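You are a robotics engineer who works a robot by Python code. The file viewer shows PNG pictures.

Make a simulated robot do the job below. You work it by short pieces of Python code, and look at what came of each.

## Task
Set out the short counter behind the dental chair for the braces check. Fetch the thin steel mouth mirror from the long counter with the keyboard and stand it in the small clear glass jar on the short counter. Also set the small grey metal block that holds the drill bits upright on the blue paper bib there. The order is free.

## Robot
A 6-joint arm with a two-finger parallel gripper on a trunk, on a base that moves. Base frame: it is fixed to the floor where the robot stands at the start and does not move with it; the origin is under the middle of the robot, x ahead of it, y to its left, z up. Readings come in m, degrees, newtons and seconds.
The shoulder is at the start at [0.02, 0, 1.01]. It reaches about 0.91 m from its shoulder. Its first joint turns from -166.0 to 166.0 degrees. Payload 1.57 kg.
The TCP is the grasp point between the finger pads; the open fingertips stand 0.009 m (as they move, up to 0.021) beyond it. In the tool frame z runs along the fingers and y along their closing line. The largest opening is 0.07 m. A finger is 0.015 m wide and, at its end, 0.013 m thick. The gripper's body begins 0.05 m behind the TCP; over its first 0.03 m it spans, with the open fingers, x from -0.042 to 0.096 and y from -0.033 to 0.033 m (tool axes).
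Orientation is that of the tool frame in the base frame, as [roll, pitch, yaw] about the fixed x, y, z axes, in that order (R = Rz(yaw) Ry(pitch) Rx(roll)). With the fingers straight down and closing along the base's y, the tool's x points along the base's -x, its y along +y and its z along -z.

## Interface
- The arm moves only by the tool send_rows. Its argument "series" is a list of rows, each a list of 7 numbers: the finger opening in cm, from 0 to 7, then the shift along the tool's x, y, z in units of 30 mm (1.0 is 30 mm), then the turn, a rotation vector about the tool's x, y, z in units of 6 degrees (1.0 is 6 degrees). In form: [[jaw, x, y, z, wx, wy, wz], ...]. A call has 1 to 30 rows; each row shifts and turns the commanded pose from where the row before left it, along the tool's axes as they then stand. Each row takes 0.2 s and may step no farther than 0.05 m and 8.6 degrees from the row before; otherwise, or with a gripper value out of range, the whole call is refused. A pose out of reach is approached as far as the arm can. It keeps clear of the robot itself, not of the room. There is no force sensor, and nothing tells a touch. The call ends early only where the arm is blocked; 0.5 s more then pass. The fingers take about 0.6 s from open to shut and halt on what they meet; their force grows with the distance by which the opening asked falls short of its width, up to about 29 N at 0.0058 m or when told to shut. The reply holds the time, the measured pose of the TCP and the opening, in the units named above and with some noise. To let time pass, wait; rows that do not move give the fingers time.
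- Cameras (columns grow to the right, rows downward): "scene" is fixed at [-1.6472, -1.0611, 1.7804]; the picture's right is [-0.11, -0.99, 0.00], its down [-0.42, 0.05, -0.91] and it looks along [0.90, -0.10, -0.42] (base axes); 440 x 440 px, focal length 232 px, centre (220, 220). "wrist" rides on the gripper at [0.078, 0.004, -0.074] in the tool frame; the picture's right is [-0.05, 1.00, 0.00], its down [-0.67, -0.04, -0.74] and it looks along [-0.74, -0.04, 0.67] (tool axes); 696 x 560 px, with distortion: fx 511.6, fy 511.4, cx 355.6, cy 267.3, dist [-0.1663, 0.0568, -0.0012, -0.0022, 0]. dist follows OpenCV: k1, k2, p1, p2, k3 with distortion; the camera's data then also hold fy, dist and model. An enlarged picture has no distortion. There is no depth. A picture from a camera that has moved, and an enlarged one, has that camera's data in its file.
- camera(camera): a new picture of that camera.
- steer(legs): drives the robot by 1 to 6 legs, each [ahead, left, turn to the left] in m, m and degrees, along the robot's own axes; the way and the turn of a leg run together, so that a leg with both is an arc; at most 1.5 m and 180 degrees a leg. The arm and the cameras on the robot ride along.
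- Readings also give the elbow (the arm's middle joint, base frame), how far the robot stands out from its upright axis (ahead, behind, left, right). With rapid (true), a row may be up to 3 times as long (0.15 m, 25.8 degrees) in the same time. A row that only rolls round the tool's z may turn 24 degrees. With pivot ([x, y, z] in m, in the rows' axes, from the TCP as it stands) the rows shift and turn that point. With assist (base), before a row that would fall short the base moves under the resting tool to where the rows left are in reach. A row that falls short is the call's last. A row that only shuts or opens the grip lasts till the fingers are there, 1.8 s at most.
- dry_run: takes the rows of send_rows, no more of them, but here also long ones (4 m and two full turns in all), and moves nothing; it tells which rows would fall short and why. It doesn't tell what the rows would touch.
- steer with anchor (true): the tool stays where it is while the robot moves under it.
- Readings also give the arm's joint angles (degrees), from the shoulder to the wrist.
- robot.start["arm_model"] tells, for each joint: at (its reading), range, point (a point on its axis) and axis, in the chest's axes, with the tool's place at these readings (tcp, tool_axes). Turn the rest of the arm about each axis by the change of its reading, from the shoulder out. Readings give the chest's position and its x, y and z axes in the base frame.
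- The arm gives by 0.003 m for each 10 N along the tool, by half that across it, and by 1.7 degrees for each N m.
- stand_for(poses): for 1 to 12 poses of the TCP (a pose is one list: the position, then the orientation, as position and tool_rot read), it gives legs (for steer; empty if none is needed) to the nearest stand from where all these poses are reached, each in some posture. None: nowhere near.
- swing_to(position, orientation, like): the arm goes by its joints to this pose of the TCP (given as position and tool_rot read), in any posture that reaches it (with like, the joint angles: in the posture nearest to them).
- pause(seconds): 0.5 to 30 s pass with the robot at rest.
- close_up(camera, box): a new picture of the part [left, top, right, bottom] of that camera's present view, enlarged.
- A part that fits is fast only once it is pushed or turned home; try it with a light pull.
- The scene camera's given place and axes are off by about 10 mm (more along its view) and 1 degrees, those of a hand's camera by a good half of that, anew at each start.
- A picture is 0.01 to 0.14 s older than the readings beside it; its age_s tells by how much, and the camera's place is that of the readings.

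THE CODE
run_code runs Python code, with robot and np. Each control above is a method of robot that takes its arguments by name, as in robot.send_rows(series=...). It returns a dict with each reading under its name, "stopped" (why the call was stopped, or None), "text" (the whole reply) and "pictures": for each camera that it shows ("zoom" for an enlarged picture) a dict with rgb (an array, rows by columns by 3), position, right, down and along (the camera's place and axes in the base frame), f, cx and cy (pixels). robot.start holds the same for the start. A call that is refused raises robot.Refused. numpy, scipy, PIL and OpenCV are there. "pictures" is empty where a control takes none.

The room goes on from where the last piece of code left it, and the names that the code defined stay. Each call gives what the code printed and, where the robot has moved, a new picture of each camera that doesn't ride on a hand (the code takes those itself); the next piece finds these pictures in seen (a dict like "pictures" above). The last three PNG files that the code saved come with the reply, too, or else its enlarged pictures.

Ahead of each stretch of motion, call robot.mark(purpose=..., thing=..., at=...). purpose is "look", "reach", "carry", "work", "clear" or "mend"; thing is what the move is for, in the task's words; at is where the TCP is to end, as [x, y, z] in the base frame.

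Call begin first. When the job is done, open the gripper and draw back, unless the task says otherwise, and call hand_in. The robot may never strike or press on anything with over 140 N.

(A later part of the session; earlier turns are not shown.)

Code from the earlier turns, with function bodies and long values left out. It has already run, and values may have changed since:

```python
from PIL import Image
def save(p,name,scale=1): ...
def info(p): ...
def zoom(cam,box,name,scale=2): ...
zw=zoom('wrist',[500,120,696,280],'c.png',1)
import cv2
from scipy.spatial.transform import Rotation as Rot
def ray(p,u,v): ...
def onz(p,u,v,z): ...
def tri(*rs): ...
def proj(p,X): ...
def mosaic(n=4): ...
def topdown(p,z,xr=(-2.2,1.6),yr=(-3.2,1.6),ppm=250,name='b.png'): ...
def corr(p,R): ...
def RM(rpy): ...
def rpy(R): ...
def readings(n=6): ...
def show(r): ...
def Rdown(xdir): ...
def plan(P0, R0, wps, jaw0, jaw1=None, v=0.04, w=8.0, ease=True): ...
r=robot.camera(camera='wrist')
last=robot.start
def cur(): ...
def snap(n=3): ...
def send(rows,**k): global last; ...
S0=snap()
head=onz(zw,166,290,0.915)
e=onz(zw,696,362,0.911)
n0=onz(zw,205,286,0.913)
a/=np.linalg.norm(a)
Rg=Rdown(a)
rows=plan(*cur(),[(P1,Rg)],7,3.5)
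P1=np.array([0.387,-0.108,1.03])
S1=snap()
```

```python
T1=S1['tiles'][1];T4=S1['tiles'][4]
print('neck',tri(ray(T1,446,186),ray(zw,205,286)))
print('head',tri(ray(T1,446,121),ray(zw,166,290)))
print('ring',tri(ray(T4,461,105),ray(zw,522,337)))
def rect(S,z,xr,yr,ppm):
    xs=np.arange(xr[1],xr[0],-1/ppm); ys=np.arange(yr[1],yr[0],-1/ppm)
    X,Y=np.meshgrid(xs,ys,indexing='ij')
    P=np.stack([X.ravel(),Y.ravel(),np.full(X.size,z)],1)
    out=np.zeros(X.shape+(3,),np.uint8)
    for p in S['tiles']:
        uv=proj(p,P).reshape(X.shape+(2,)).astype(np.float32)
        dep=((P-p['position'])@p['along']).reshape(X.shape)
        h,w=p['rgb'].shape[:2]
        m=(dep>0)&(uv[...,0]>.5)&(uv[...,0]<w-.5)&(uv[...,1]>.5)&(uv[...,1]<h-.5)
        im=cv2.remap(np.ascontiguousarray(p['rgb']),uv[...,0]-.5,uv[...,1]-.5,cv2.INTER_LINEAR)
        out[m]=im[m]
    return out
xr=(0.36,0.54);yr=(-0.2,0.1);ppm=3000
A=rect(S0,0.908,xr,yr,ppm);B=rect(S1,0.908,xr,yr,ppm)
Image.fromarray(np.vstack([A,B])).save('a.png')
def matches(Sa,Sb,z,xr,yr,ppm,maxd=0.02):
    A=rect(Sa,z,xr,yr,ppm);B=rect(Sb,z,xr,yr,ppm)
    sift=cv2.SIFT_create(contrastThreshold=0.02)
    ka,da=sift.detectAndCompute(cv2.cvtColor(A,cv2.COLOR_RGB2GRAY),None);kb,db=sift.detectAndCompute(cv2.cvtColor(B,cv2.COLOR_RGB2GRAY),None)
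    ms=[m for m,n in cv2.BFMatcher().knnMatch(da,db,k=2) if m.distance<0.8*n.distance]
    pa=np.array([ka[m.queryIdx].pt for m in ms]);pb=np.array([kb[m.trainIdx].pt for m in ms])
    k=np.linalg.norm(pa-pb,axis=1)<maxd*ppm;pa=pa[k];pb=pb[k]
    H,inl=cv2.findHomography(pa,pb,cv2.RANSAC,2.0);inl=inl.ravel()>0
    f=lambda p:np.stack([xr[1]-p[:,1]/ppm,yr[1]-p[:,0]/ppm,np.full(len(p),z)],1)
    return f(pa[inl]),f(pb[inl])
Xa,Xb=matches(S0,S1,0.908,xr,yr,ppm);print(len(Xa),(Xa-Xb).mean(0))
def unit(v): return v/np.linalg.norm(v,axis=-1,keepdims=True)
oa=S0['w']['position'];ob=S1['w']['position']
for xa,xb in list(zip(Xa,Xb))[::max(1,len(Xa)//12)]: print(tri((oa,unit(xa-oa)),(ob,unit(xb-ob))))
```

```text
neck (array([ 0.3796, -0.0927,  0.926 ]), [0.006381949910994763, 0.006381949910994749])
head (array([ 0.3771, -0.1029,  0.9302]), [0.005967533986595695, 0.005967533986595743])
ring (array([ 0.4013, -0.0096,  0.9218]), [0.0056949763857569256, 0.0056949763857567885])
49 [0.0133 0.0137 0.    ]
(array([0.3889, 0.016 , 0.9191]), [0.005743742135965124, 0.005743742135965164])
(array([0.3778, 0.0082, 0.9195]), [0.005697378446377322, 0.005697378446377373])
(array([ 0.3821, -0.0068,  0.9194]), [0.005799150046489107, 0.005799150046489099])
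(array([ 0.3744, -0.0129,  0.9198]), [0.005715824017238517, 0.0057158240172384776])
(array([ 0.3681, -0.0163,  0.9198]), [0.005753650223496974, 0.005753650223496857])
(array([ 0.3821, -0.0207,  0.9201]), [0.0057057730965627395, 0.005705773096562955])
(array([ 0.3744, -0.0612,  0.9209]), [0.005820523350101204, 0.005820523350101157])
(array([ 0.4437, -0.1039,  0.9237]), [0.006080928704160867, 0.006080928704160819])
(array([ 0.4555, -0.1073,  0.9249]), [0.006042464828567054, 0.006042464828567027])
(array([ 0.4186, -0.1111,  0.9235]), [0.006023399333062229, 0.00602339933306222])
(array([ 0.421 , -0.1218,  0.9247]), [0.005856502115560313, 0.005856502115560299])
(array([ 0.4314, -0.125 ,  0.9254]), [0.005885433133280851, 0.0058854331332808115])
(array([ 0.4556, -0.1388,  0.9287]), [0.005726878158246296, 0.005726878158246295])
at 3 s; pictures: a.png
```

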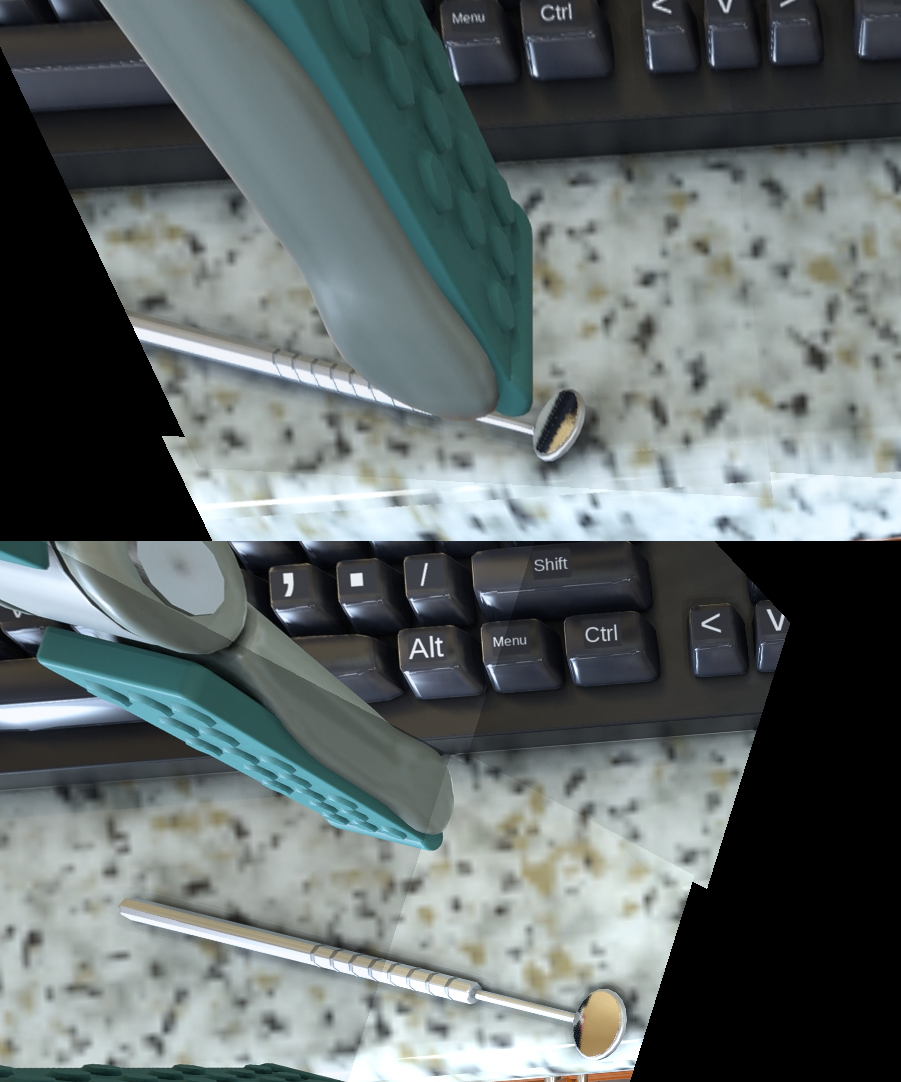

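```python
def toolcam(S,p):
    q=dict(p);R=S['R']
    q['position']=R.T@(np.array(p['position'])-S['P'])
    for k in('right','down','along'): q[k]=R.T@np.array(p[k])
    return q
for S in(S0,S1): print(info(toolcam(S,S['w'])))
def virt(S,box,f=1500):
    # undistorted virtual view from the tiles; box in normalised coordinates
    w=S['w'];W=int((box[2]-box[0])*f);H=int((box[3]-box[1])*f)
    q=dict(position=w['position'],right=w['right'],down=w['down'],along=w['along'],f=f,cx=-box[0]*f,cy=-box[1]*f)
    U,V=np.meshgrid(np.arange(W)+.5,np.arange(H)+.5);x=(U-q['cx'])/f;y=(V-q['cy'])/f
    out=np.zeros((H,W,3),np.uint8)
    for p in S['tiles']:
        u=(x*p['f']+p['cx']).astype(np.float32);v=(y*p['f']+p['cy']).astype(np.float32);h,ww=p['rgb'].shape[:2]
        m=(u>.5)&(u<ww-.5)&(v>.5)&(v<h-.5)
        out[m]=cv2.remap(np.ascontiguousarray(p['rgb']),u-.5,v-.5,cv2.INTER_CUBIC)[m]
    q['rgb']=out;return q
V0=virt(S0,[-0.65,-0.2,0.75,0.62],1300);save(V0,'a.png')
V1=virt(S1,[-0.45,-0.25,0.55,0.62],1500);save(V1,'b.png')
```

```text
{'position': array([ 0.0793,  0.0043, -0.0748]), 'right': array([-0.0512,  0.9987,  0.0009]), 'down': array([-0.6666, -0.0334, -0.7447]), 'along': array([-0.7437, -0.0387,  0.6674]), 'f': 511.6, 'cx': 355.6, 'cy': 267.3, 'fy': 511.4, 'dist': array([-0.1663,  0.0568, -0.0012, -0.0022,  0.    ]), 'model': 'radial', 'age_s': 0.048}
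{'position': array([ 0.0773,  0.0026, -0.0733]), 'right': array([-0.0539,  0.9985, -0.0014]), 'down': array([-0.6659, -0.037 , -0.7452]), 'along': array([-0.7441, -0.0392,  0.667 ]), 'f': 511.6, 'cx': 355.6, 'cy': 267.3, 'fy': 511.4, 'dist': array([-0.1663,  0.0568, -0.0012, -0.0022,  0.    ]), 'model': 'radial', 'age_s': 0.053}
at 3 s; pictures: a.png, b.png
```

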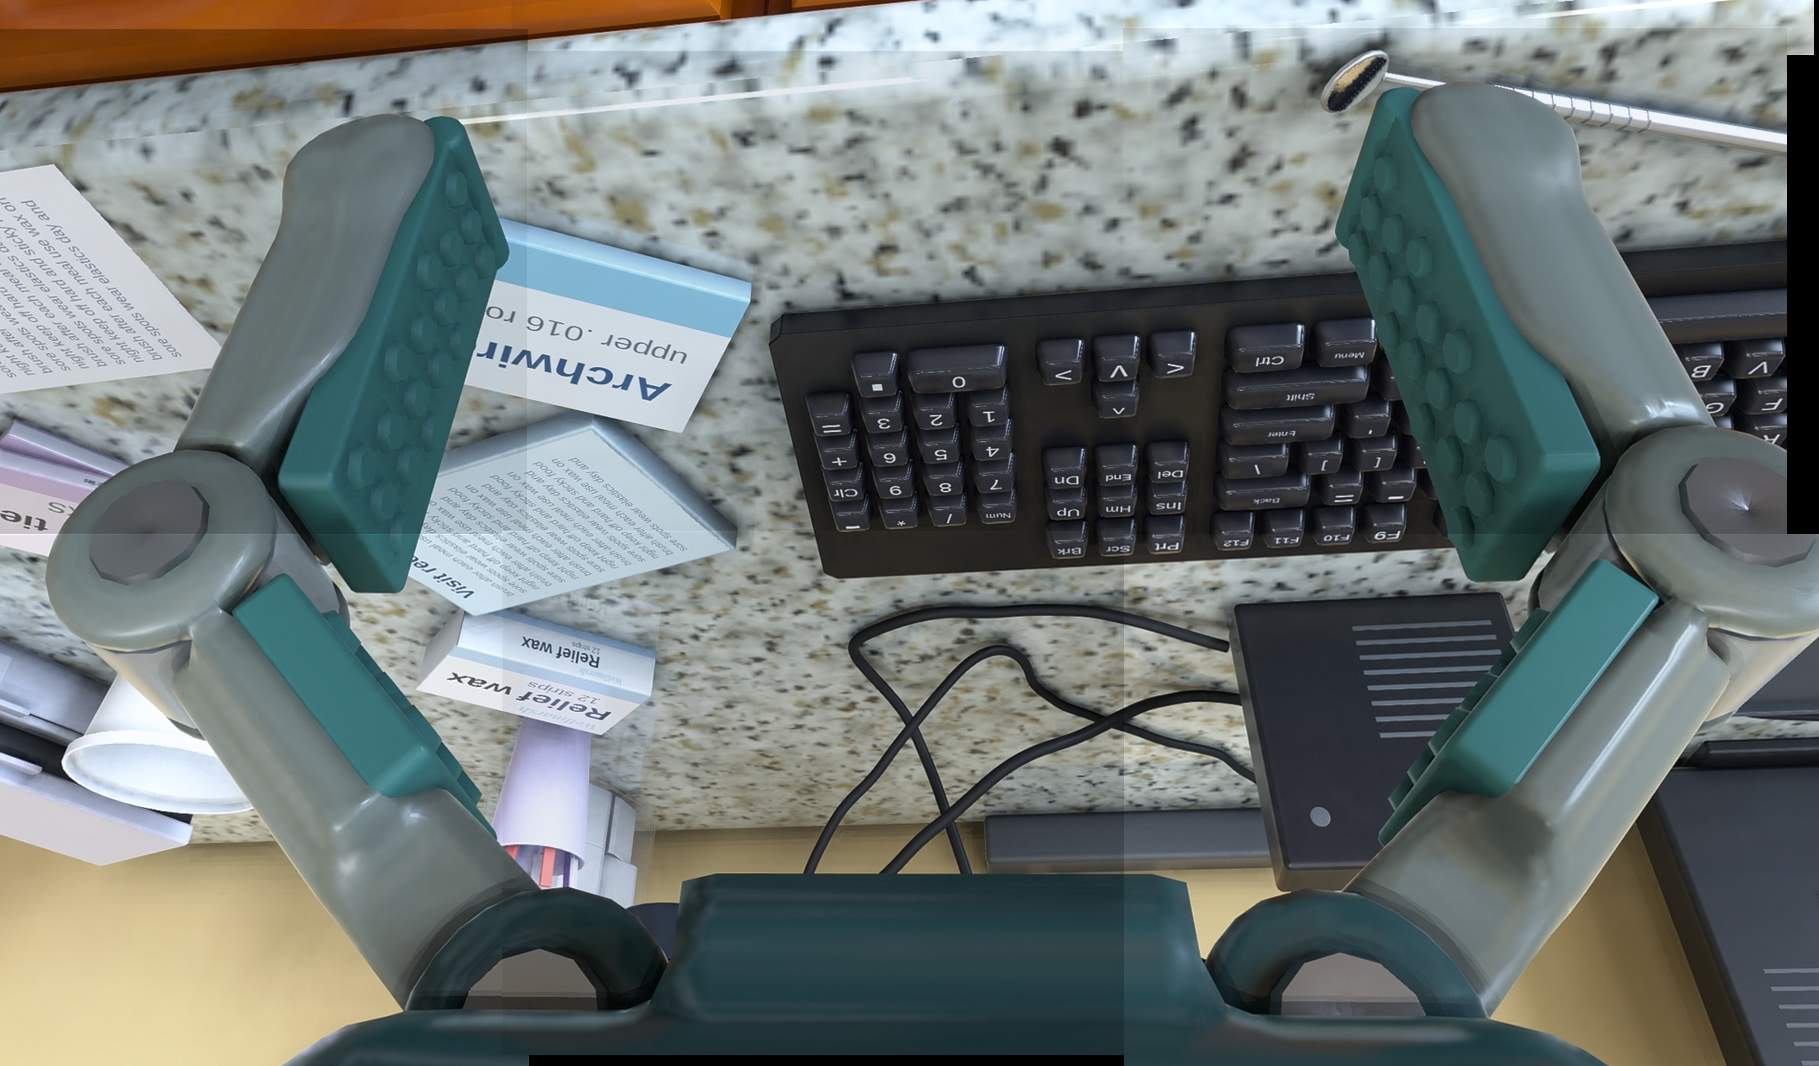

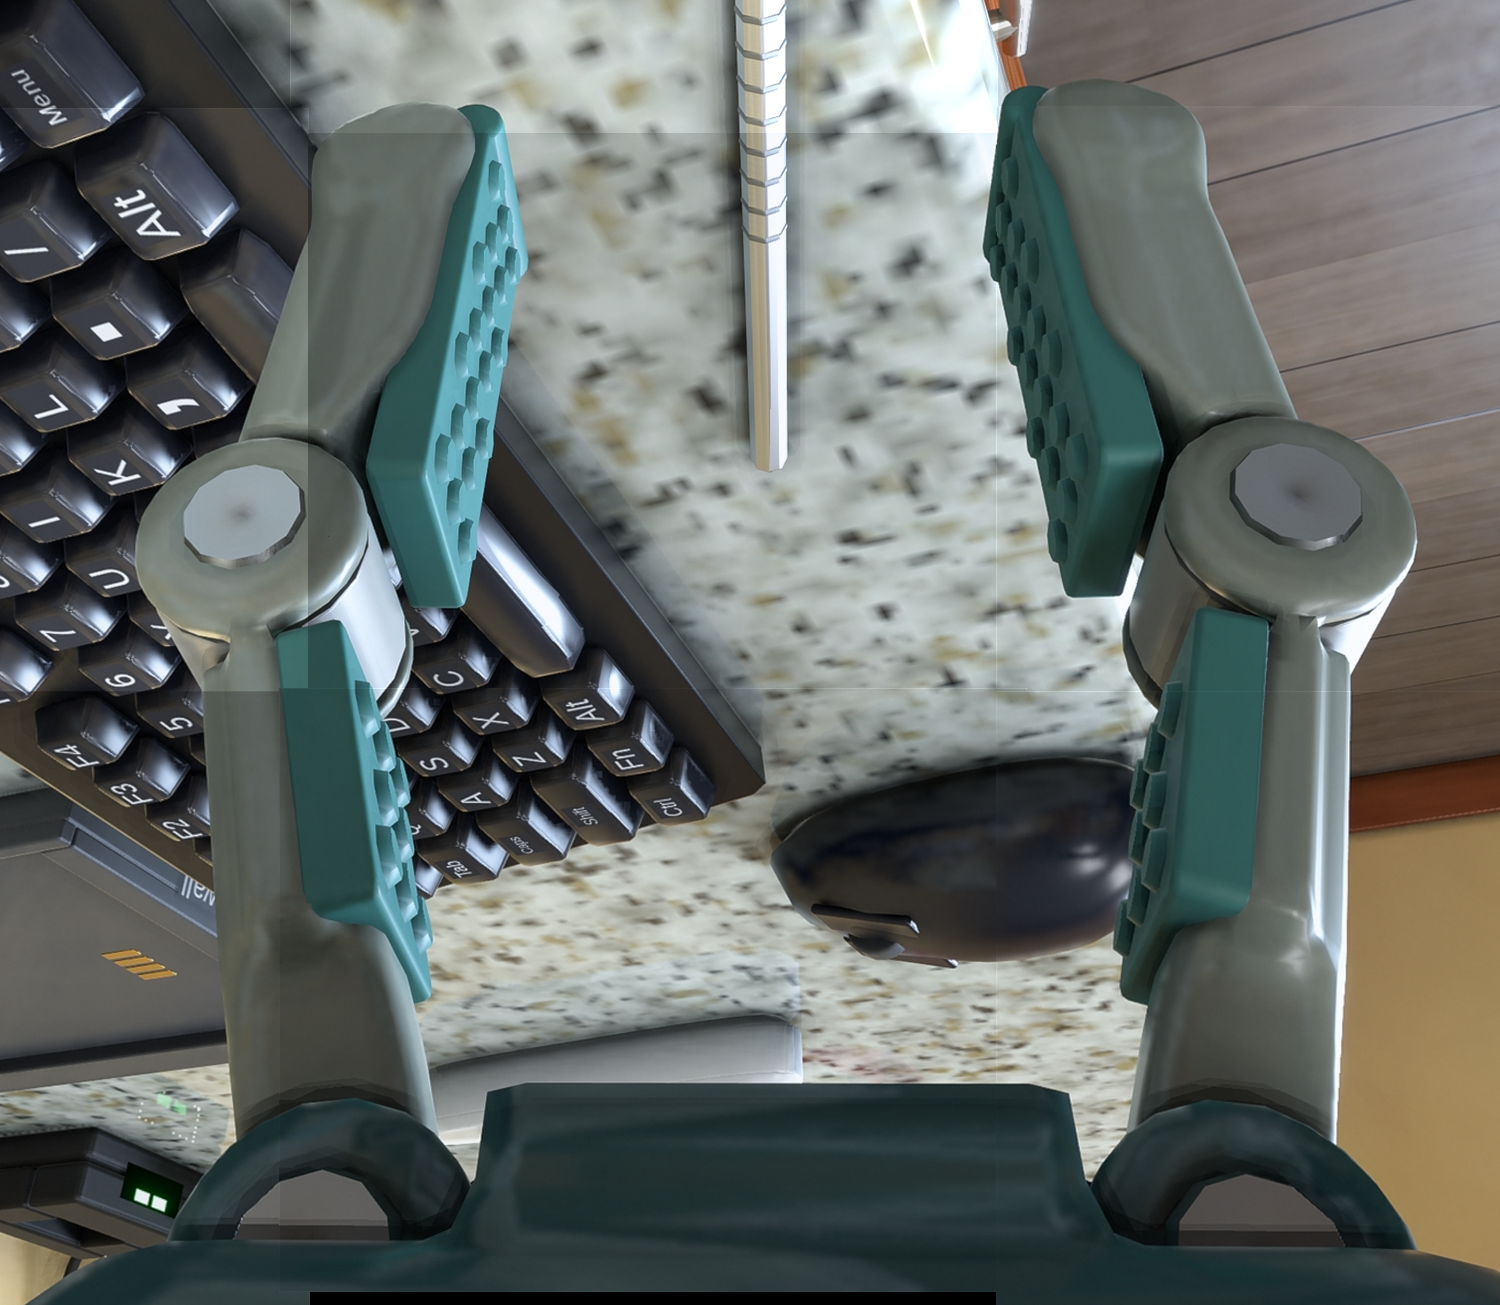

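```python
from scipy.optimize import least_squares
def Cm(p): return np.stack([p['right'],p['down'],p['along']],1)
def orth(M): u,_,vt=np.linalg.svd(M);return u@vt
Cn=orth(np.mean([Cm(toolcam(S,S['w'])) for S in(S0,S1)],0)); tn=np.array([0.078,0.004,-0.074])
def toolpose(w):
    R=orth(Cm(w))@Cn.T; return np.array(w['position'])-R@tn,R
def nrm(p,uv): return np.array([(uv[0]-p['cx'])/p['f'],(uv[1]-p['cy'])/p['f']])
F={'cap':[(150,528),(1745,501),(243,513),(1297,494)],
 'nt':[(460,122),(1383,93),(497,109),(1007,91)],
 'ft':[(509,250),(1336,232),(527,255),(984,243)],
 'nb':[(330,490),(1548,467),(425,478),(1103,463)],
 'fb':[(402,590),(1470,577),(461,605),(1066,594)]}
Fn={k:[nrm(V0,v[0]),nrm(V0,v[1]),nrm(V1,v[2]),nrm(V1,v[3])] for k,v in F.items()}
def camn(w,X):
    c=(X-w['position'])@orth(Cm(w));return c[:,:2]/c[:,2:]
pairs=[(S0,S1,camn(S0['w'],Xa),camn(S1['w'],Xb),0)]
def mount(x): return tn+x[:3],Cn@Rot.from_rotvec(x[3:6]).as_matrix()
def fres(x,f):
    t,C=mount(x);res=[]
    dz,wh,zt,zb,yp,cx_,cy_,cz_,do=f
    pts={'cap':(cx_,cy_,cz_),'nt':(wh,yp,zt),'ft':(-wh,yp,zt),'nb':(wh,yp,zb),'fb':(-wh,yp,zb)}
    for k,(a,b,c) in pts.items():
        X=np.array([[a,-b,c],[a,b,c],[a,-b+do,c+dz],[a,b-do,c+dz]]);cc=(X-t)@C
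        res+=list(((cc[:,:2]/cc[:,2:]-np.array(Fn[k]))/(0.0012 if k=='cap' else 0.003)).ravel())
    res+=[(zt-0.0085)/0.0007,(yp-0.0355)/0.0005,(do-0.0175)/0.0002]
    return res
def solve(pairs,views,z0=(0.91,),verbose=True):
    nv=len(views);nz=len(z0)
    def fun(x):
        res=list(x[:3]/0.006)+list(x[3:6]/np.radians(0.7))+fres(x,x[6:15])
        t,C=mount(x);dv=x[15+nz:].reshape(nv,6);cam={}
        for S,d in zip(views,dv):
            P,R=toolpose(S['w']);R=Rot.from_rotvec(d[3:]).as_matrix()@R;cam[id(S)]=(P+d[:3]+R@t,R@C)
            res+=list(d[:3]/0.0006)+list(d[3:]/np.radians(0.12))
        for Sa,Sb,na,nb,k in pairs:
            out=[]
            for S,n in((Sa,na),(Sb,nb)):
                o,Rw=cam[id(S)];d=np.c_[n,np.ones(len(n))]@Rw.T;out.append(o+d*((x[15+k]-o[2])/d[:,2:]))
            res+=list(((out[0]-out[1])[:,:2]/0.0004*min(1,np.sqrt(40/len(na)))).ravel())
        return np.array(res)
    x0=np.r_[np.zeros(6),[0.007,0.007,0.0085,-0.015,0.0355,0.01,0.043,-0.02,0.0175],z0,np.zeros(6*nv)]
    s=least_squares(fun,x0,x_scale=0.001,loss='soft_l1')
    sd=np.sqrt(np.diag(np.linalg.inv(s.jac.T@s.jac)))
    if verbose:
        print('dt',s.x[:3],sd[:3],'drot',np.degrees(s.x[3:6]),np.degrees(sd[3:6]));print('finger',s.x[6:15]);print('z',s.x[15:15+nz],sd[15:15+nz],'cost',s.cost,len(s.fun))
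        print('view corr',s.x[15+nz:].reshape(nv,6)*[1000,1000,1000,57.3,57.3,57.3])
    return s.x
xs=solve(pairs,[S0,S1])
print(np.round(fres(xs,xs[6:15]),1))
def fix(p,x=None):
    x=xs if x is None else x
    P,R=toolpose(p);t,C=mount(x);q=dict(p);q['position']=P+R@t;Rw=R@C
    q['right'],q['down'],q['along']=Rw.T;return q
zc=xs[15]
print('neck',tri(ray(fix(T1),446,186),ray(fix(zw),205,286)))
print('head',tri(ray(fix(T1),446,121),ray(fix(zw),166,290)))
print('ring',tri(ray(fix(T4),461,105),ray(fix(zw),522,337)))
print('end',onz(fix(T4),466,335,zc+0.003),'shoulder',onz(fix(T1),450,402,zc+0.003))
```

```text
dt [-0.0044 -0.0043  0.007 ] [0.0009 0.0004 0.0012] drot [ 0.0549 -0.7161 -0.5429] [0.146  0.2214 0.0896]
finger [ 0.0104  0.007   0.0084 -0.0247  0.036   0.0071  0.0464 -0.0273  0.0174]
z [0.9097] [0.0015] cost 32.049598881154196 159
view corr [[ 0.0262 -0.0525  0.0093 -0.0714 -0.0064  0.0031]
 [-0.0262  0.0525 -0.0093  0.0358 -0.0124 -0.0117]]
[ 0.3 -0.6  0.3  0.6 -0.2  1.  -0.2 -1.  -2.3  0.2  1.6  0.  -1.7  0.5
  1.3  0.4 -3.2 -1.6  2.6 -2.8 -2.5 -0.4  1.9 -1.   0.8 -0.6 -2.3 -0.
  1.7 -0.6 -2.2 -0.6  0.4  1.6 -0.7  1.4  2.2  1.1 -1.5  1.2 -0.1  1.
 -0.7]
neck (array([ 0.3881, -0.0945,  0.9137]), [0.0007463088121569659, 0.0007463088121569387])
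head (array([ 0.3855, -0.1047,  0.9178]), [0.00035944388688075664, 0.00035944388688080754])
ring (array([ 0.4085, -0.0134,  0.9126]), [0.00013641971629577216, 0.00013641971629570492])
end [0.4232 0.0453 0.9127] shoulder [ 0.3961 -0.0635  0.9127]
at 3 s; pictures: none, as the robot has not moved
```

```python
E=onz(fix(T4),466,335,zc+0.003);Sh=onz(fix(T1),450,402,zc+0.003)
a=unit(Sh-E);Rg=Rdown(a);G=E+0.101*a;print(G,a)
robot.mark(purpose='reach',thing='thin steel mouth mirror',at=[float(G[0]),float(G[1]),0.931])
send(plan(*cur(),[(np.array([G[0],G[1],0.956]),Rg)],3.5,2.4,v=0.028))
S2=snap(); save(S2['w'],'a.png'); print(toolpose(S2['w'])[0],rpy(toolpose(S2['w'])[1]))
V2=virt(S2,[-0.45,-0.55,0.55,0.35],1200);save(V2,'b.png')
X1,X2=matches(S1,S2,0.91,(0.37,0.48),(-0.12,0.12),3000);print(len(X1))
pairs.append((S1,S2,camn(S1['w'],X1),camn(S2['w'],X2),0))
xs=solve(pairs,[S0,S1,S2])
```

```text
[ 0.3988 -0.0527  0.9127] [-0.242  -0.9703  0.    ]
stopped None | time 4.7 | position [0.4006, -0.0504, 0.9562] | tool_rot [179.9, 0.2, -104.2] | opening 0.0239 | joint angles [7.7, 8.6, 0.0, 123.8, 0.2, 47.7, -83.7] | elbow [0.1114, -0.0107, 1.3616] | robot x, y, heading [-0.0005, 0.0021, 0.1] | stands out [0.45, 0.374, 0.327, 0.328] | 
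[ 0.3983 -0.0499  0.9552] [ 179.981     0.0927 -104.2723]
64
dt [-0.0045 -0.0045  0.0073] [0.0009 0.0004 0.0012] drot [ 0.0308 -0.5921 -0.5594] [0.1347 0.2234 0.086 ]
finger [ 0.0104  0.007   0.0084 -0.0246  0.0359  0.007   0.0464 -0.0272  0.0174]
z [0.9106] [0.0014] cost 37.58124010992576 293
view corr [[ 0.0649 -0.0678 -0.1411 -0.1433  0.0185  0.0054]
 [-0.9046 -0.0581  0.2712 -0.0041 -0.0167  0.014 ]
 [ 0.6331  0.128  -0.1117  0.0888  0.0361 -0.0163]]
at 5 s; pictures: scene, a.png, b.png
```

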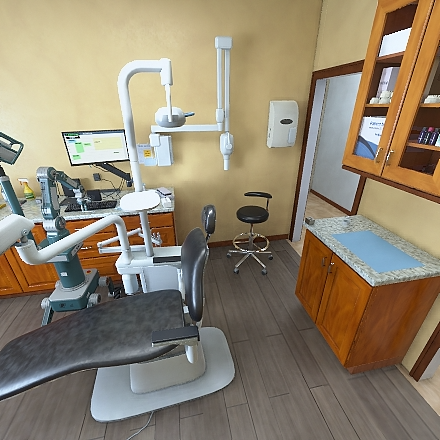

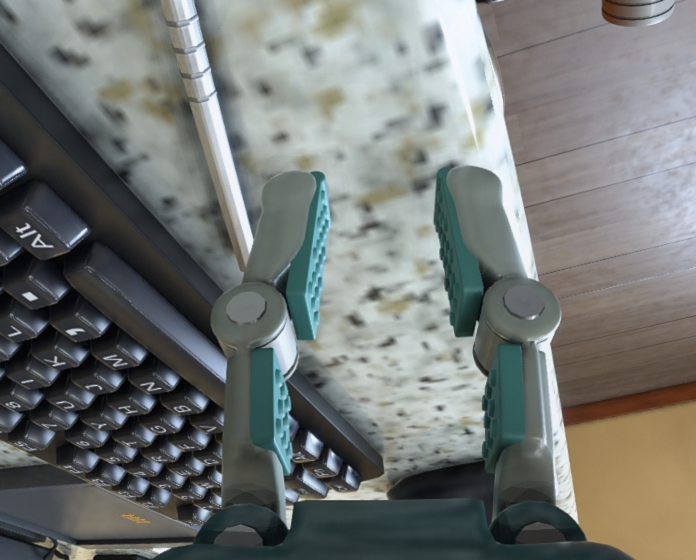

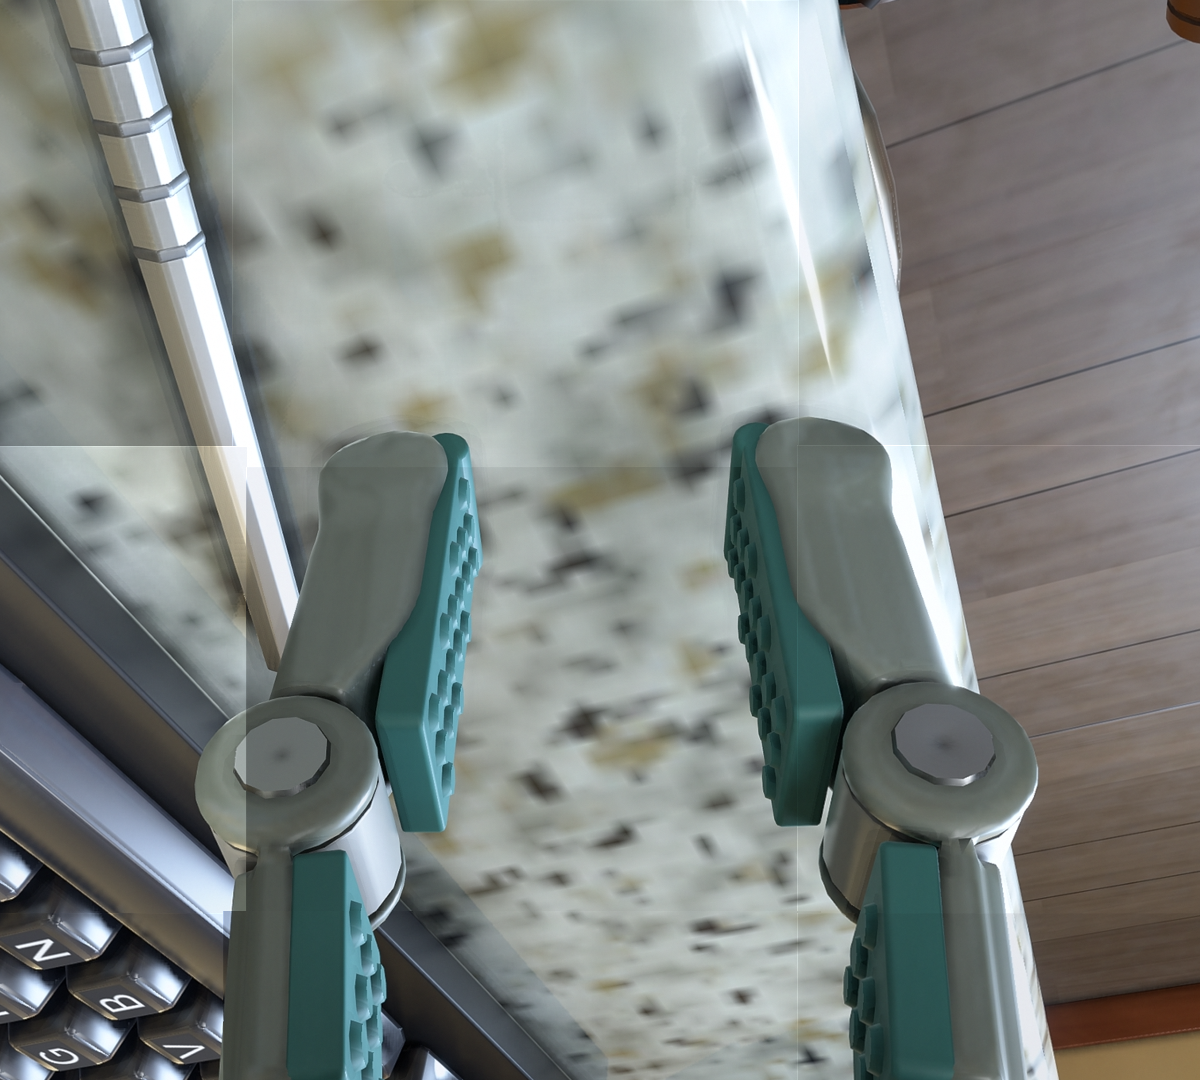

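```python
def fixS(S): return dict(S,w=fix(S['w']),tiles=[fix(t) for t in S['tiles']])
xr=(0.35,0.52);yr=(-0.14,0.12)
A=rect(fixS(S1),0.911,xr,yr,3000);B=rect(fixS(S2),0.911,xr,yr,3000)
Image.fromarray(np.vstack([A,B])).save('a.png')
zs6=zoom('scene',[55,185,128,258],'b.png')
w=robot.camera(camera='wrist')['pictures']['wrist'];save(w,'c.png')
```

```text
at 5 s; pictures: a.png, b.png, c.png
```

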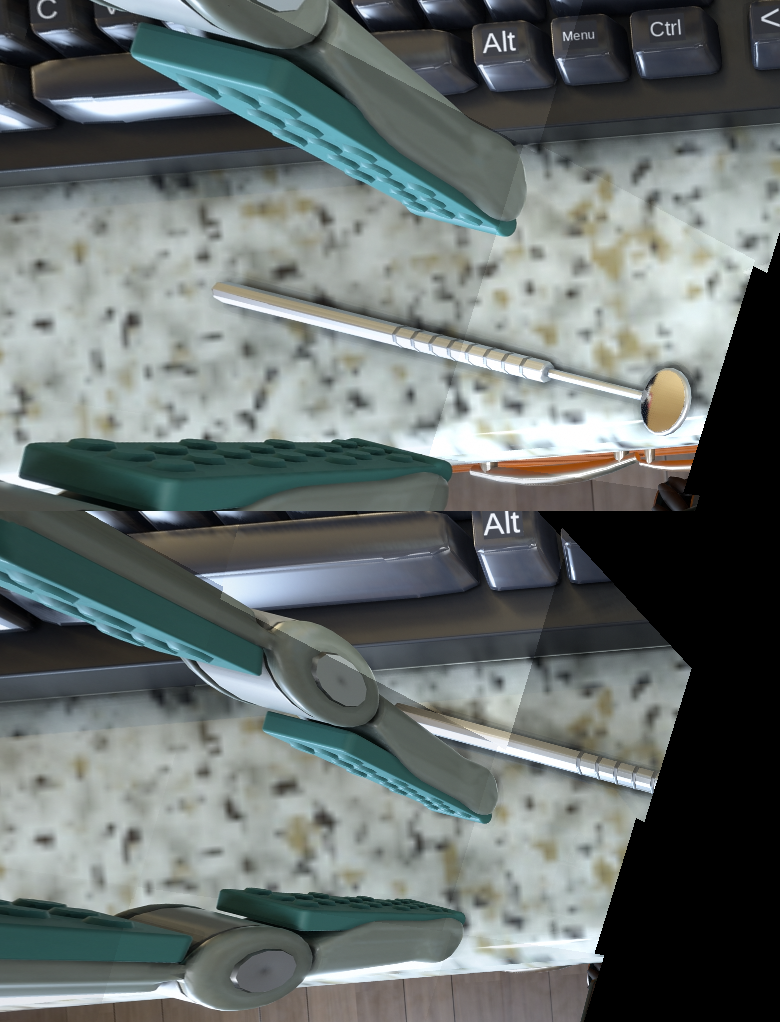

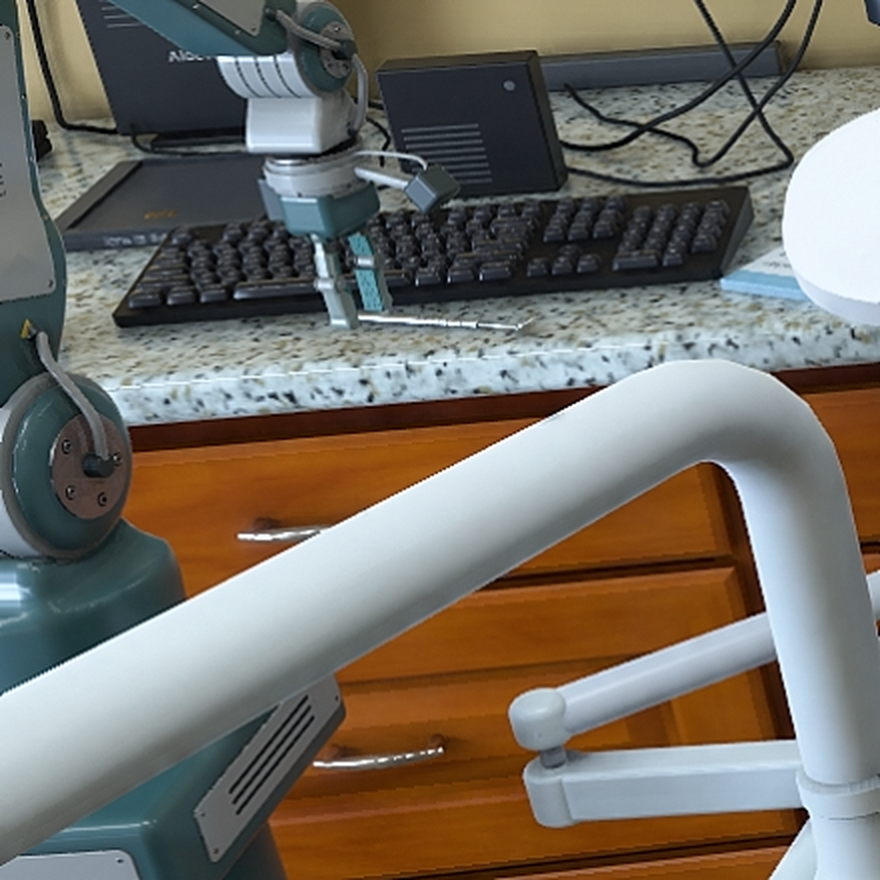

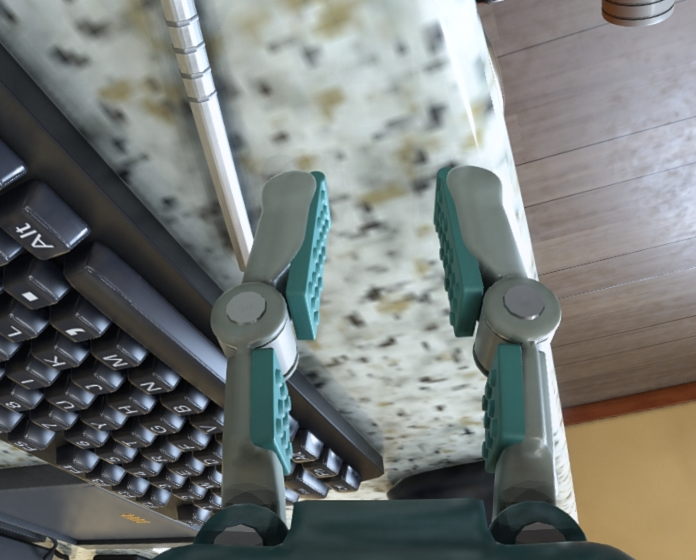

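```python
zc=0.9103
V2f=fix(V2)
p1=onz(V2f,104,10,zc+0.003);p2=onz(V2f,171,253,zc+0.003);p3=onz(V2f,272,600,zc+0.003);pe=onz(V2f,289,665,zc+0.003)
print(p1,p2,p3,pe)
print(onz(V2f,136,255,zc+0.003)-onz(V2f,205,245,zc+0.003))
a2=unit(p1-p3);print(a2,unit(p1-p2),unit(p2-p3))
ring_old=onz(fix(T4),461,106,zc+0.003);print('ring to end',np.linalg.norm(ring_old-E))
G=p2+a2*(0.101-np.linalg.norm(ring_old-E));print(G)
```

```text
[ 0.4291 -0.0954  0.9133] [ 0.4352 -0.0738  0.9133] [ 0.448  -0.0267  0.9133] [ 0.4515 -0.0146  0.9133]
[ 0.0071 -0.001   0.    ]
[-0.2656 -0.9641  0.    ] [-0.275  -0.9615  0.    ] [-0.2613 -0.9653  0.    ]
ring to end 0.06106793690797303
[ 0.4246 -0.1123  0.9133]
at 5 s; pictures: none, as the robot has not moved
```

```python
def cur():
    P=np.array(last['position']);R=RM(last['tool_rot'])
    w=robot.camera(camera='wrist')['pictures']['wrist'];P2,R2=toolpose(w)
    return (P+P2)/2,Rot.from_matrix([R,R2]).mean().as_matrix()
Rg=Rdown(a2)
robot.mark(purpose='reach',thing='thin steel mouth mirror',at=[float(G[0]),float(G[1]),0.931])
send(plan(*cur(),[(np.array([G[0],G[1],0.947]),Rg)],2.4,2.4,v=0.025))
S3=snap(); print(toolpose(S3['w'])[0],rpy(toolpose(S3['w'])[1]))
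V3=virt(S3,[-0.45,-0.55,0.55,0.35],1200);save(V3,'b.png')
X1,X3=matches(S1,S3,0.91,(0.37,0.48),(-0.16,0.12),3000);print(len(X1))
pairs.append((S1,S3,camn(S1['w'],X1),camn(S3['w'],X3),0))
X2,X3=matches(S2,S3,0.91,(0.37,0.48),(-0.16,0.12),3000);print(len(X2))
pairs.append((S2,S3,camn(S2['w'],X2),camn(S3['w'],X3),0))
xs=solve(pairs,[S0,S1,S2,S3])
print(proj(fix(V3),[G,p1,p2,p3,pe]))
```

```text
stopped None | time 5.8 | position [0.4236, -0.1157, 0.9487] | tool_rot [-179.6, -0.2, -105.1] | opening 0.0239 | joint angles [15.8, 14.2, 0.0, 117.6, -0.2, 47.8, -90.7] | elbow [0.1398, -0.035, 1.3531] | robot x, y, heading [-0.0005, 0.0021, 0.1] | stands out [0.478, 0.374, 0.327, 0.328] | 
[ 0.4246 -0.1132  0.9486] [-179.6026   -0.1295 -105.0772]
50
25
dt [-0.0045 -0.0045  0.0074] [0.0009 0.0004 0.0011] drot [-0.0389 -0.5625 -0.5674] [0.1211 0.2038 0.0869]
finger [ 0.0104  0.007   0.0084 -0.0245  0.0359  0.007   0.0463 -0.0271  0.0174]
z [0.911] [0.0013] cost 45.481886460747624 449
view corr [[ 0.1658  0.006  -0.14   -0.1136  0.0299  0.0082]
 [-0.6869  0.1046  0.5342 -0.0205 -0.0229  0.0321]
 [ 0.8177  0.3462  0.2543  0.0577  0.0184  0.0017]
 [-0.2023 -0.5587 -0.8856  0.0462 -0.0034 -0.0254]]
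[[601.62   404.1187]
 [604.9789 531.359 ]
 [604.5473 663.0984]
 [608.2603 869.169 ]
 [607.4042 910.3634]]
at 6 s; pictures: scene, b.png
```

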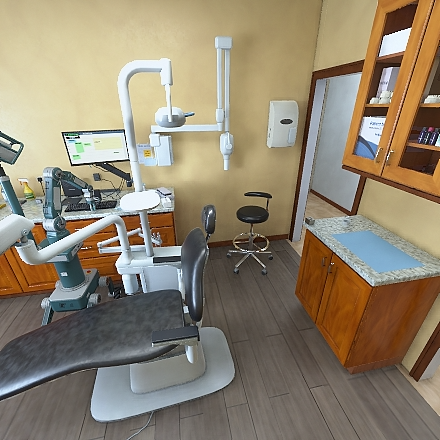

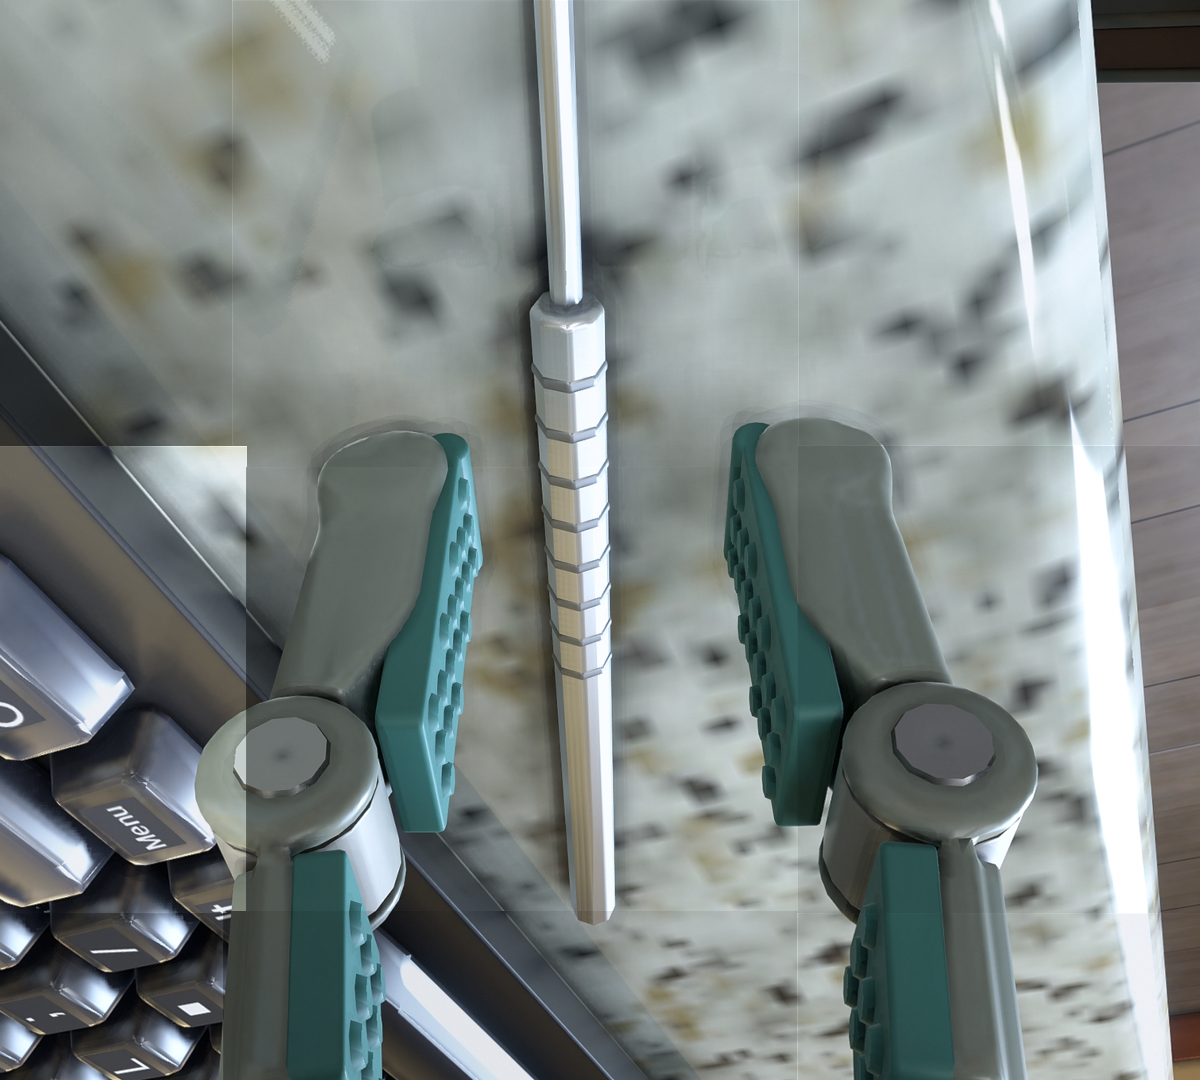

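```python
def tcam(p):
    t,C=mount(xs);q=dict(p);q['position']=t;q['right'],q['down'],q['along']=C.T;return q
def onx(p,u,v,x):
    o,d=ray(p,u,v);return o+d*(x-o[0])/d[0]
caps=[]
for V,l,r_ in((V0,(150,528),(1745,501)),(V1,(243,513),(1297,494)),(V3,(281,755),(942,744))):
    L=onx(tcam(V),*l,xs[11]);Rr=onx(tcam(V),*r_,xs[11]);print(L,Rr);caps.append([(Rr[1]-L[1])/2,(L[2]+Rr[2])/2])
caps=np.array(caps);A_=np.c_[2*caps,np.ones(3)];s=np.linalg.solve(A_,(caps**2).sum(1));Lk=np.sqrt(s[2]+s[0]**2+s[1]**2);print(s[:2],Lk)
for op in(0.07,0.035,0.024,0.015,0.006):
    y=caps[0,0]-(0.07-op)/2;print(op,s[1]+np.sqrt(Lk**2-(y-s[0])**2)-caps[0,1]+0.0085)
h=0.0368-0.0033
for uv in((568,312),(572,425),(583,672),(596,915)): print(onz(tcam(V3),*uv,h))
```

```text
[ 0.007  -0.0463 -0.0272] [ 0.007   0.0464 -0.027 ]
[ 0.007  -0.029  -0.0166] [ 0.007   0.029  -0.0168]
[ 0.007  -0.0231 -0.0154] [ 0.007   0.0228 -0.0157]
[ 0.0188 -0.0533] 0.03797989670887147
0.07 0.008500000000000011
0.035 0.01894801276594464
0.024 0.02002142108003043
0.015 0.020289580661665453
0.006 0.020022678934470163
[ 0.011  -0.0026  0.0335]
[-0.0022 -0.0026  0.0335]
[-0.0407 -0.0025  0.0335]
[-0.1011 -0.002   0.0335]
at 6 s; pictures: none, as the robot has not moved
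```

```python
d=np.array([0,-0.0026,0.0158])/0.03
rows=[[2.4,0,d[1]*0.7,d[2]*0.45,0,0,0],[2.0,0,d[1]*0.3,d[2]*0.4,0,0,0],[1.6,0,0,d[2]*0.15,0,0,0],[1.2,0,0,0,0,0,0],[0,0,0,0,0,0,0]]
send([[float(x) for x in r] for r in rows])
S4=snap(); print(toolpose(S4['w'])[0],rpy(toolpose(S4['w'])[1]))
V4=virt(S4,[-0.45,-0.55,0.55,0.35],1200);save(V4,'b.png')
zs6=zoom('scene',[65,185,115,235],'c.png')
```

```text
stopped None | time 11.9 | position [0.4282, -0.1149, 0.9347] | tool_rot [-180.0, -0.1, -105.0] | opening 0.0068 | joint angles [15.7, 16.2, 0.0, 117.6, -0.3, 46.1, -90.5] | elbow [0.1509, -0.0362, 1.3481] | robot x, y, heading [-0.0005, 0.0021, 0.1] | stands out [0.483, 0.374, 0.327, 0.328] | 
[ 0.4282 -0.1161  0.9332] [-179.8542   -0.2399 -104.9517]
at 12 s; pictures: scene, b.png, c.png
```

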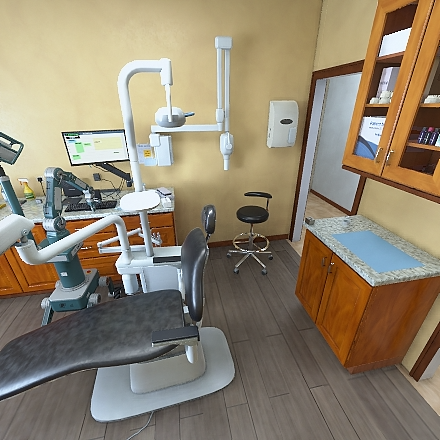

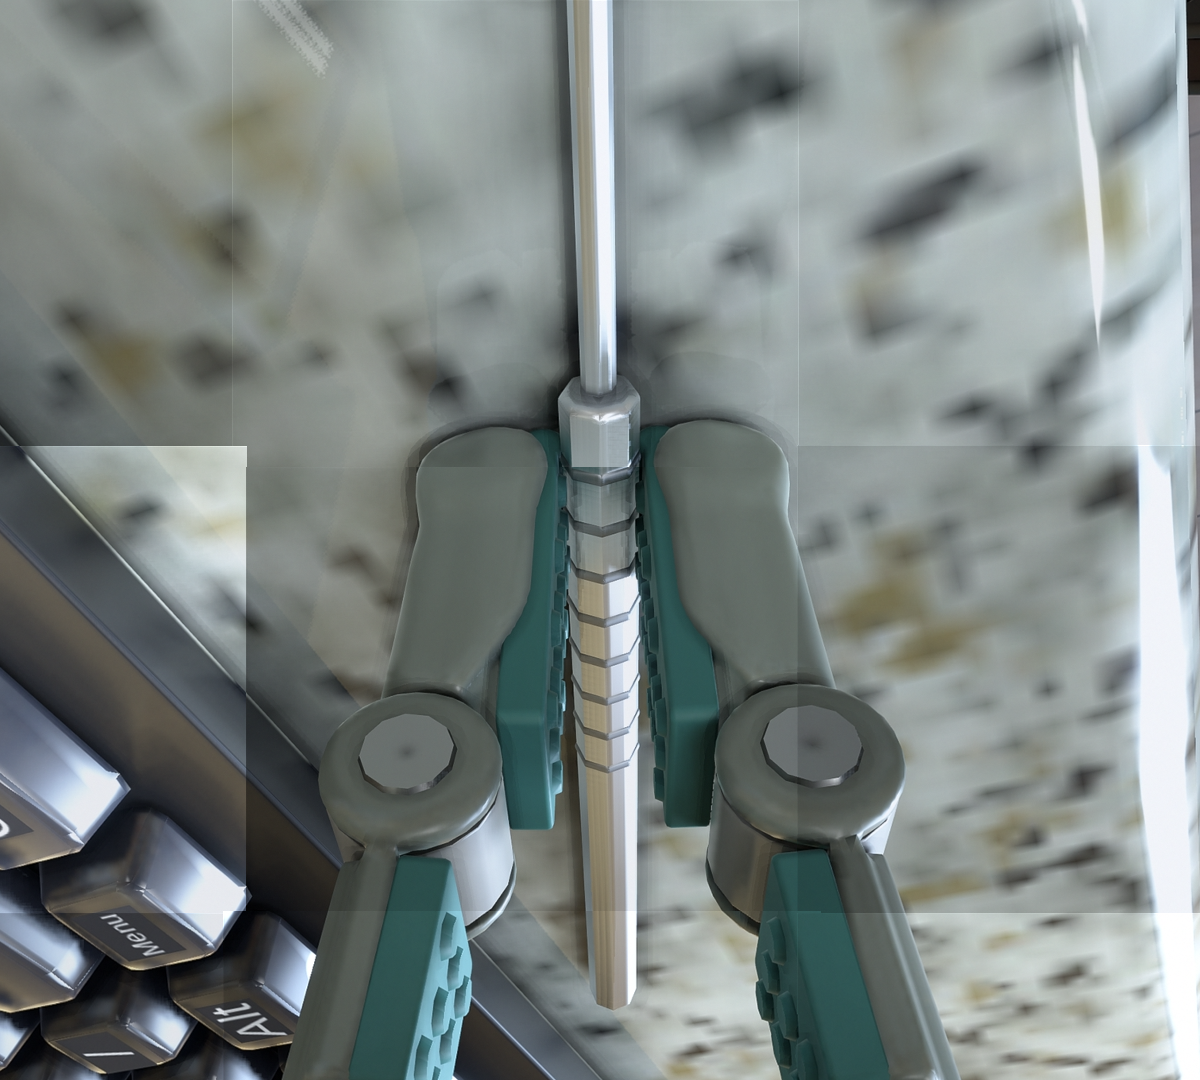

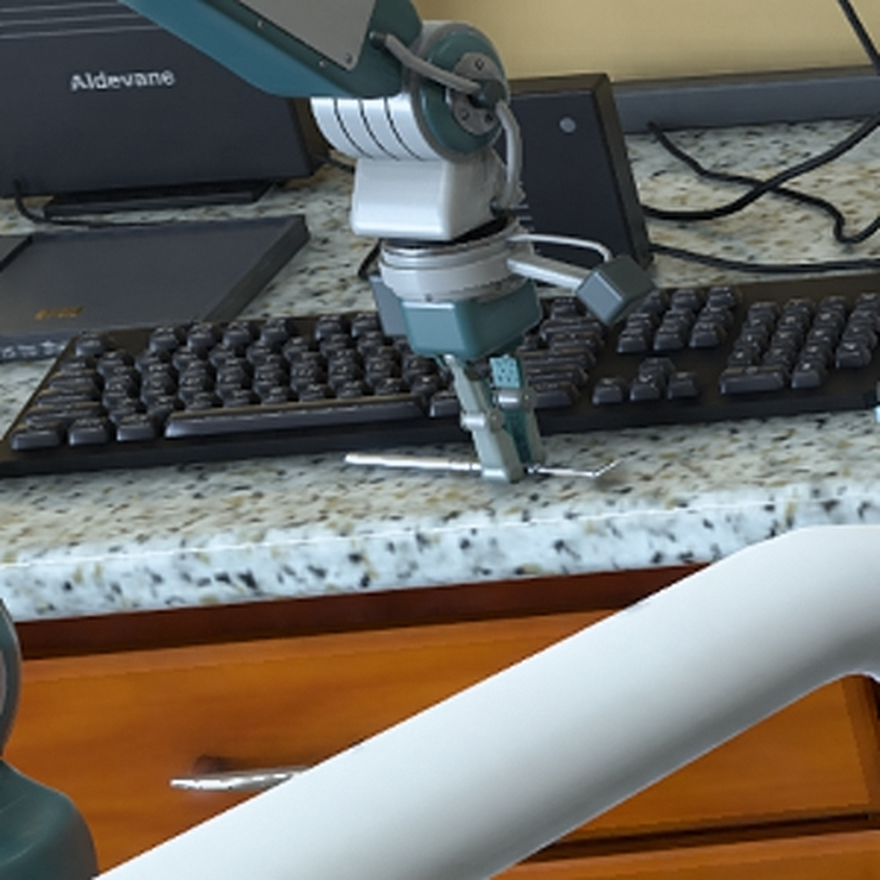

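```python
X3,X4=matches(S3,S4,0.911,(0.38,0.48),(-0.18,0.08),3000);print(len(X3))
pairs.append((S3,S4,camn(S3['w'],X3),camn(S4['w'],X4),0))
X1,X4=matches(S1,S4,0.911,(0.38,0.48),(-0.18,0.08),3000);print(len(X1))
pairs.append((S1,S4,camn(S1['w'],X1),camn(S4['w'],X4),0))
xs=solve(pairs,[S0,S1,S2,S3,S4])
print('caps',onx(tcam(V4),407,751,xs[11]),onx(tcam(V4),813,743,xs[11]))
# ring spacing gives the depth of the handle's top face
for z in(0.013,0.015,0.017):
    print(z,onz(tcam(V4),601,480,z),onz(tcam(V4),608,768,z),onz(tcam(V4),612,1006,z))
for z in (0.0295,0.0305):print(z,onz(tcam(V3),570,387,z),onz(tcam(V3),582,675,z),onz(tcam(V3),595,921,z))
z4=robot.close_up(camera='wrist',box=[320,140,450,245])['pictures']['zoom'];save(z4,'a.png',1.5)
am=robot.start['arm_model'];JI=[0,1,3,4,5,6]
def fk(q,pts=False):
    R=np.eye(3);t=np.zeros(3);out=[]
    for i in range(7):
        p=np.array(am['point'][i]);out.append(R@p+t)
        if i==2: continue
        Ri=Rot.from_rotvec(unit(np.array(am['axis'][i]))*np.radians(q[i]-am['at'][i])).as_matrix()
        t=t+R@(p-Ri@p);R=R@Ri
    P=R@np.array(am['tcp'])+t;Rt=R@orth(np.array(am['tool_axes']).T)
    return (P,Rt,np.array(out)) if pts else (P,Rt)
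def chest(): return np.array(last['chest position']),orth(np.array(last['chest axes']).T)
def fkw(q,ch=None):
    c,Rc_=ch or chest();P,R=fk(q);return c+Rc_@P,Rc_@R
def ik(P,R,q0,ch=None):
    def f(x):
        q=np.array(q0,float);q[JI]=x;p,r=fkw(q,ch);return np.r_[(p-P)*10,Rot.from_matrix(r.T@R).as_rotvec()]
    s=least_squares(f,np.array(q0,float)[JI]);q=np.array(q0,float);q[JI]=s.x;return q,s.cost
print(fkw(last['joint angles'])[0],rpy(fkw(last['joint angles'])[1]))
w1=fix(S1['w']);print('wall',onz(w1,580,400,0),onz(w1,694,378,0))
```

```text
67
30
dt [-0.0045 -0.0044  0.0073] [0.0008 0.0003 0.0011] drot [-0.0268 -0.6476 -0.555 ] [0.1081 0.191  0.0884]
finger [ 0.0104  0.007   0.0084 -0.0246  0.0359  0.0071  0.0464 -0.0272  0.0174]
z [0.9109] [0.0012] cost 57.84598795897748 649
view corr [[ 0.1391 -0.0046 -0.111  -0.1028  0.0145  0.0101]
 [-0.671  -0.1172  0.5438 -0.0489 -0.0185  0.0335]
 [ 0.9736  0.0712  0.1663  0.0422  0.0211  0.0056]
 [ 0.0091 -0.9573 -0.8862  0.0375  0.0297  0.02  ]
 [-0.2219  1.5047  0.0429  0.0291 -0.0458 -0.0709]]
caps [ 0.0071 -0.0141 -0.0153] [ 0.0071  0.0141 -0.0154]
0.013 [0.0075 0.0001 0.013 ] [-0.0335  0.0002  0.013 ] [-0.0917  0.      0.013 ]
0.015 [0.0058 0.0001 0.015 ] [-0.0362  0.0002  0.015 ] [-0.0958  0.      0.015 ]
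0.017 [0.0041 0.0001 0.017 ] [-0.0388  0.0002  0.017 ] [-0.1     0.0001  0.017 ]
0.0295 [ 0.0053 -0.0026  0.0295] [-0.0366 -0.0027  0.0295] [-0.096  -0.0023  0.0295]
0.0305 [ 0.0046 -0.0026  0.0305] [-0.0378 -0.0027  0.0305] [-0.0978 -0.0023  0.0305]
[ 0.4263 -0.1152  0.9354] [-179.9393   -0.2247 -104.9962]
wall [0.0026 2.1904 0.    ] [-0.5354  2.1714  0.    ]
at 12 s; pictures: a.png
```

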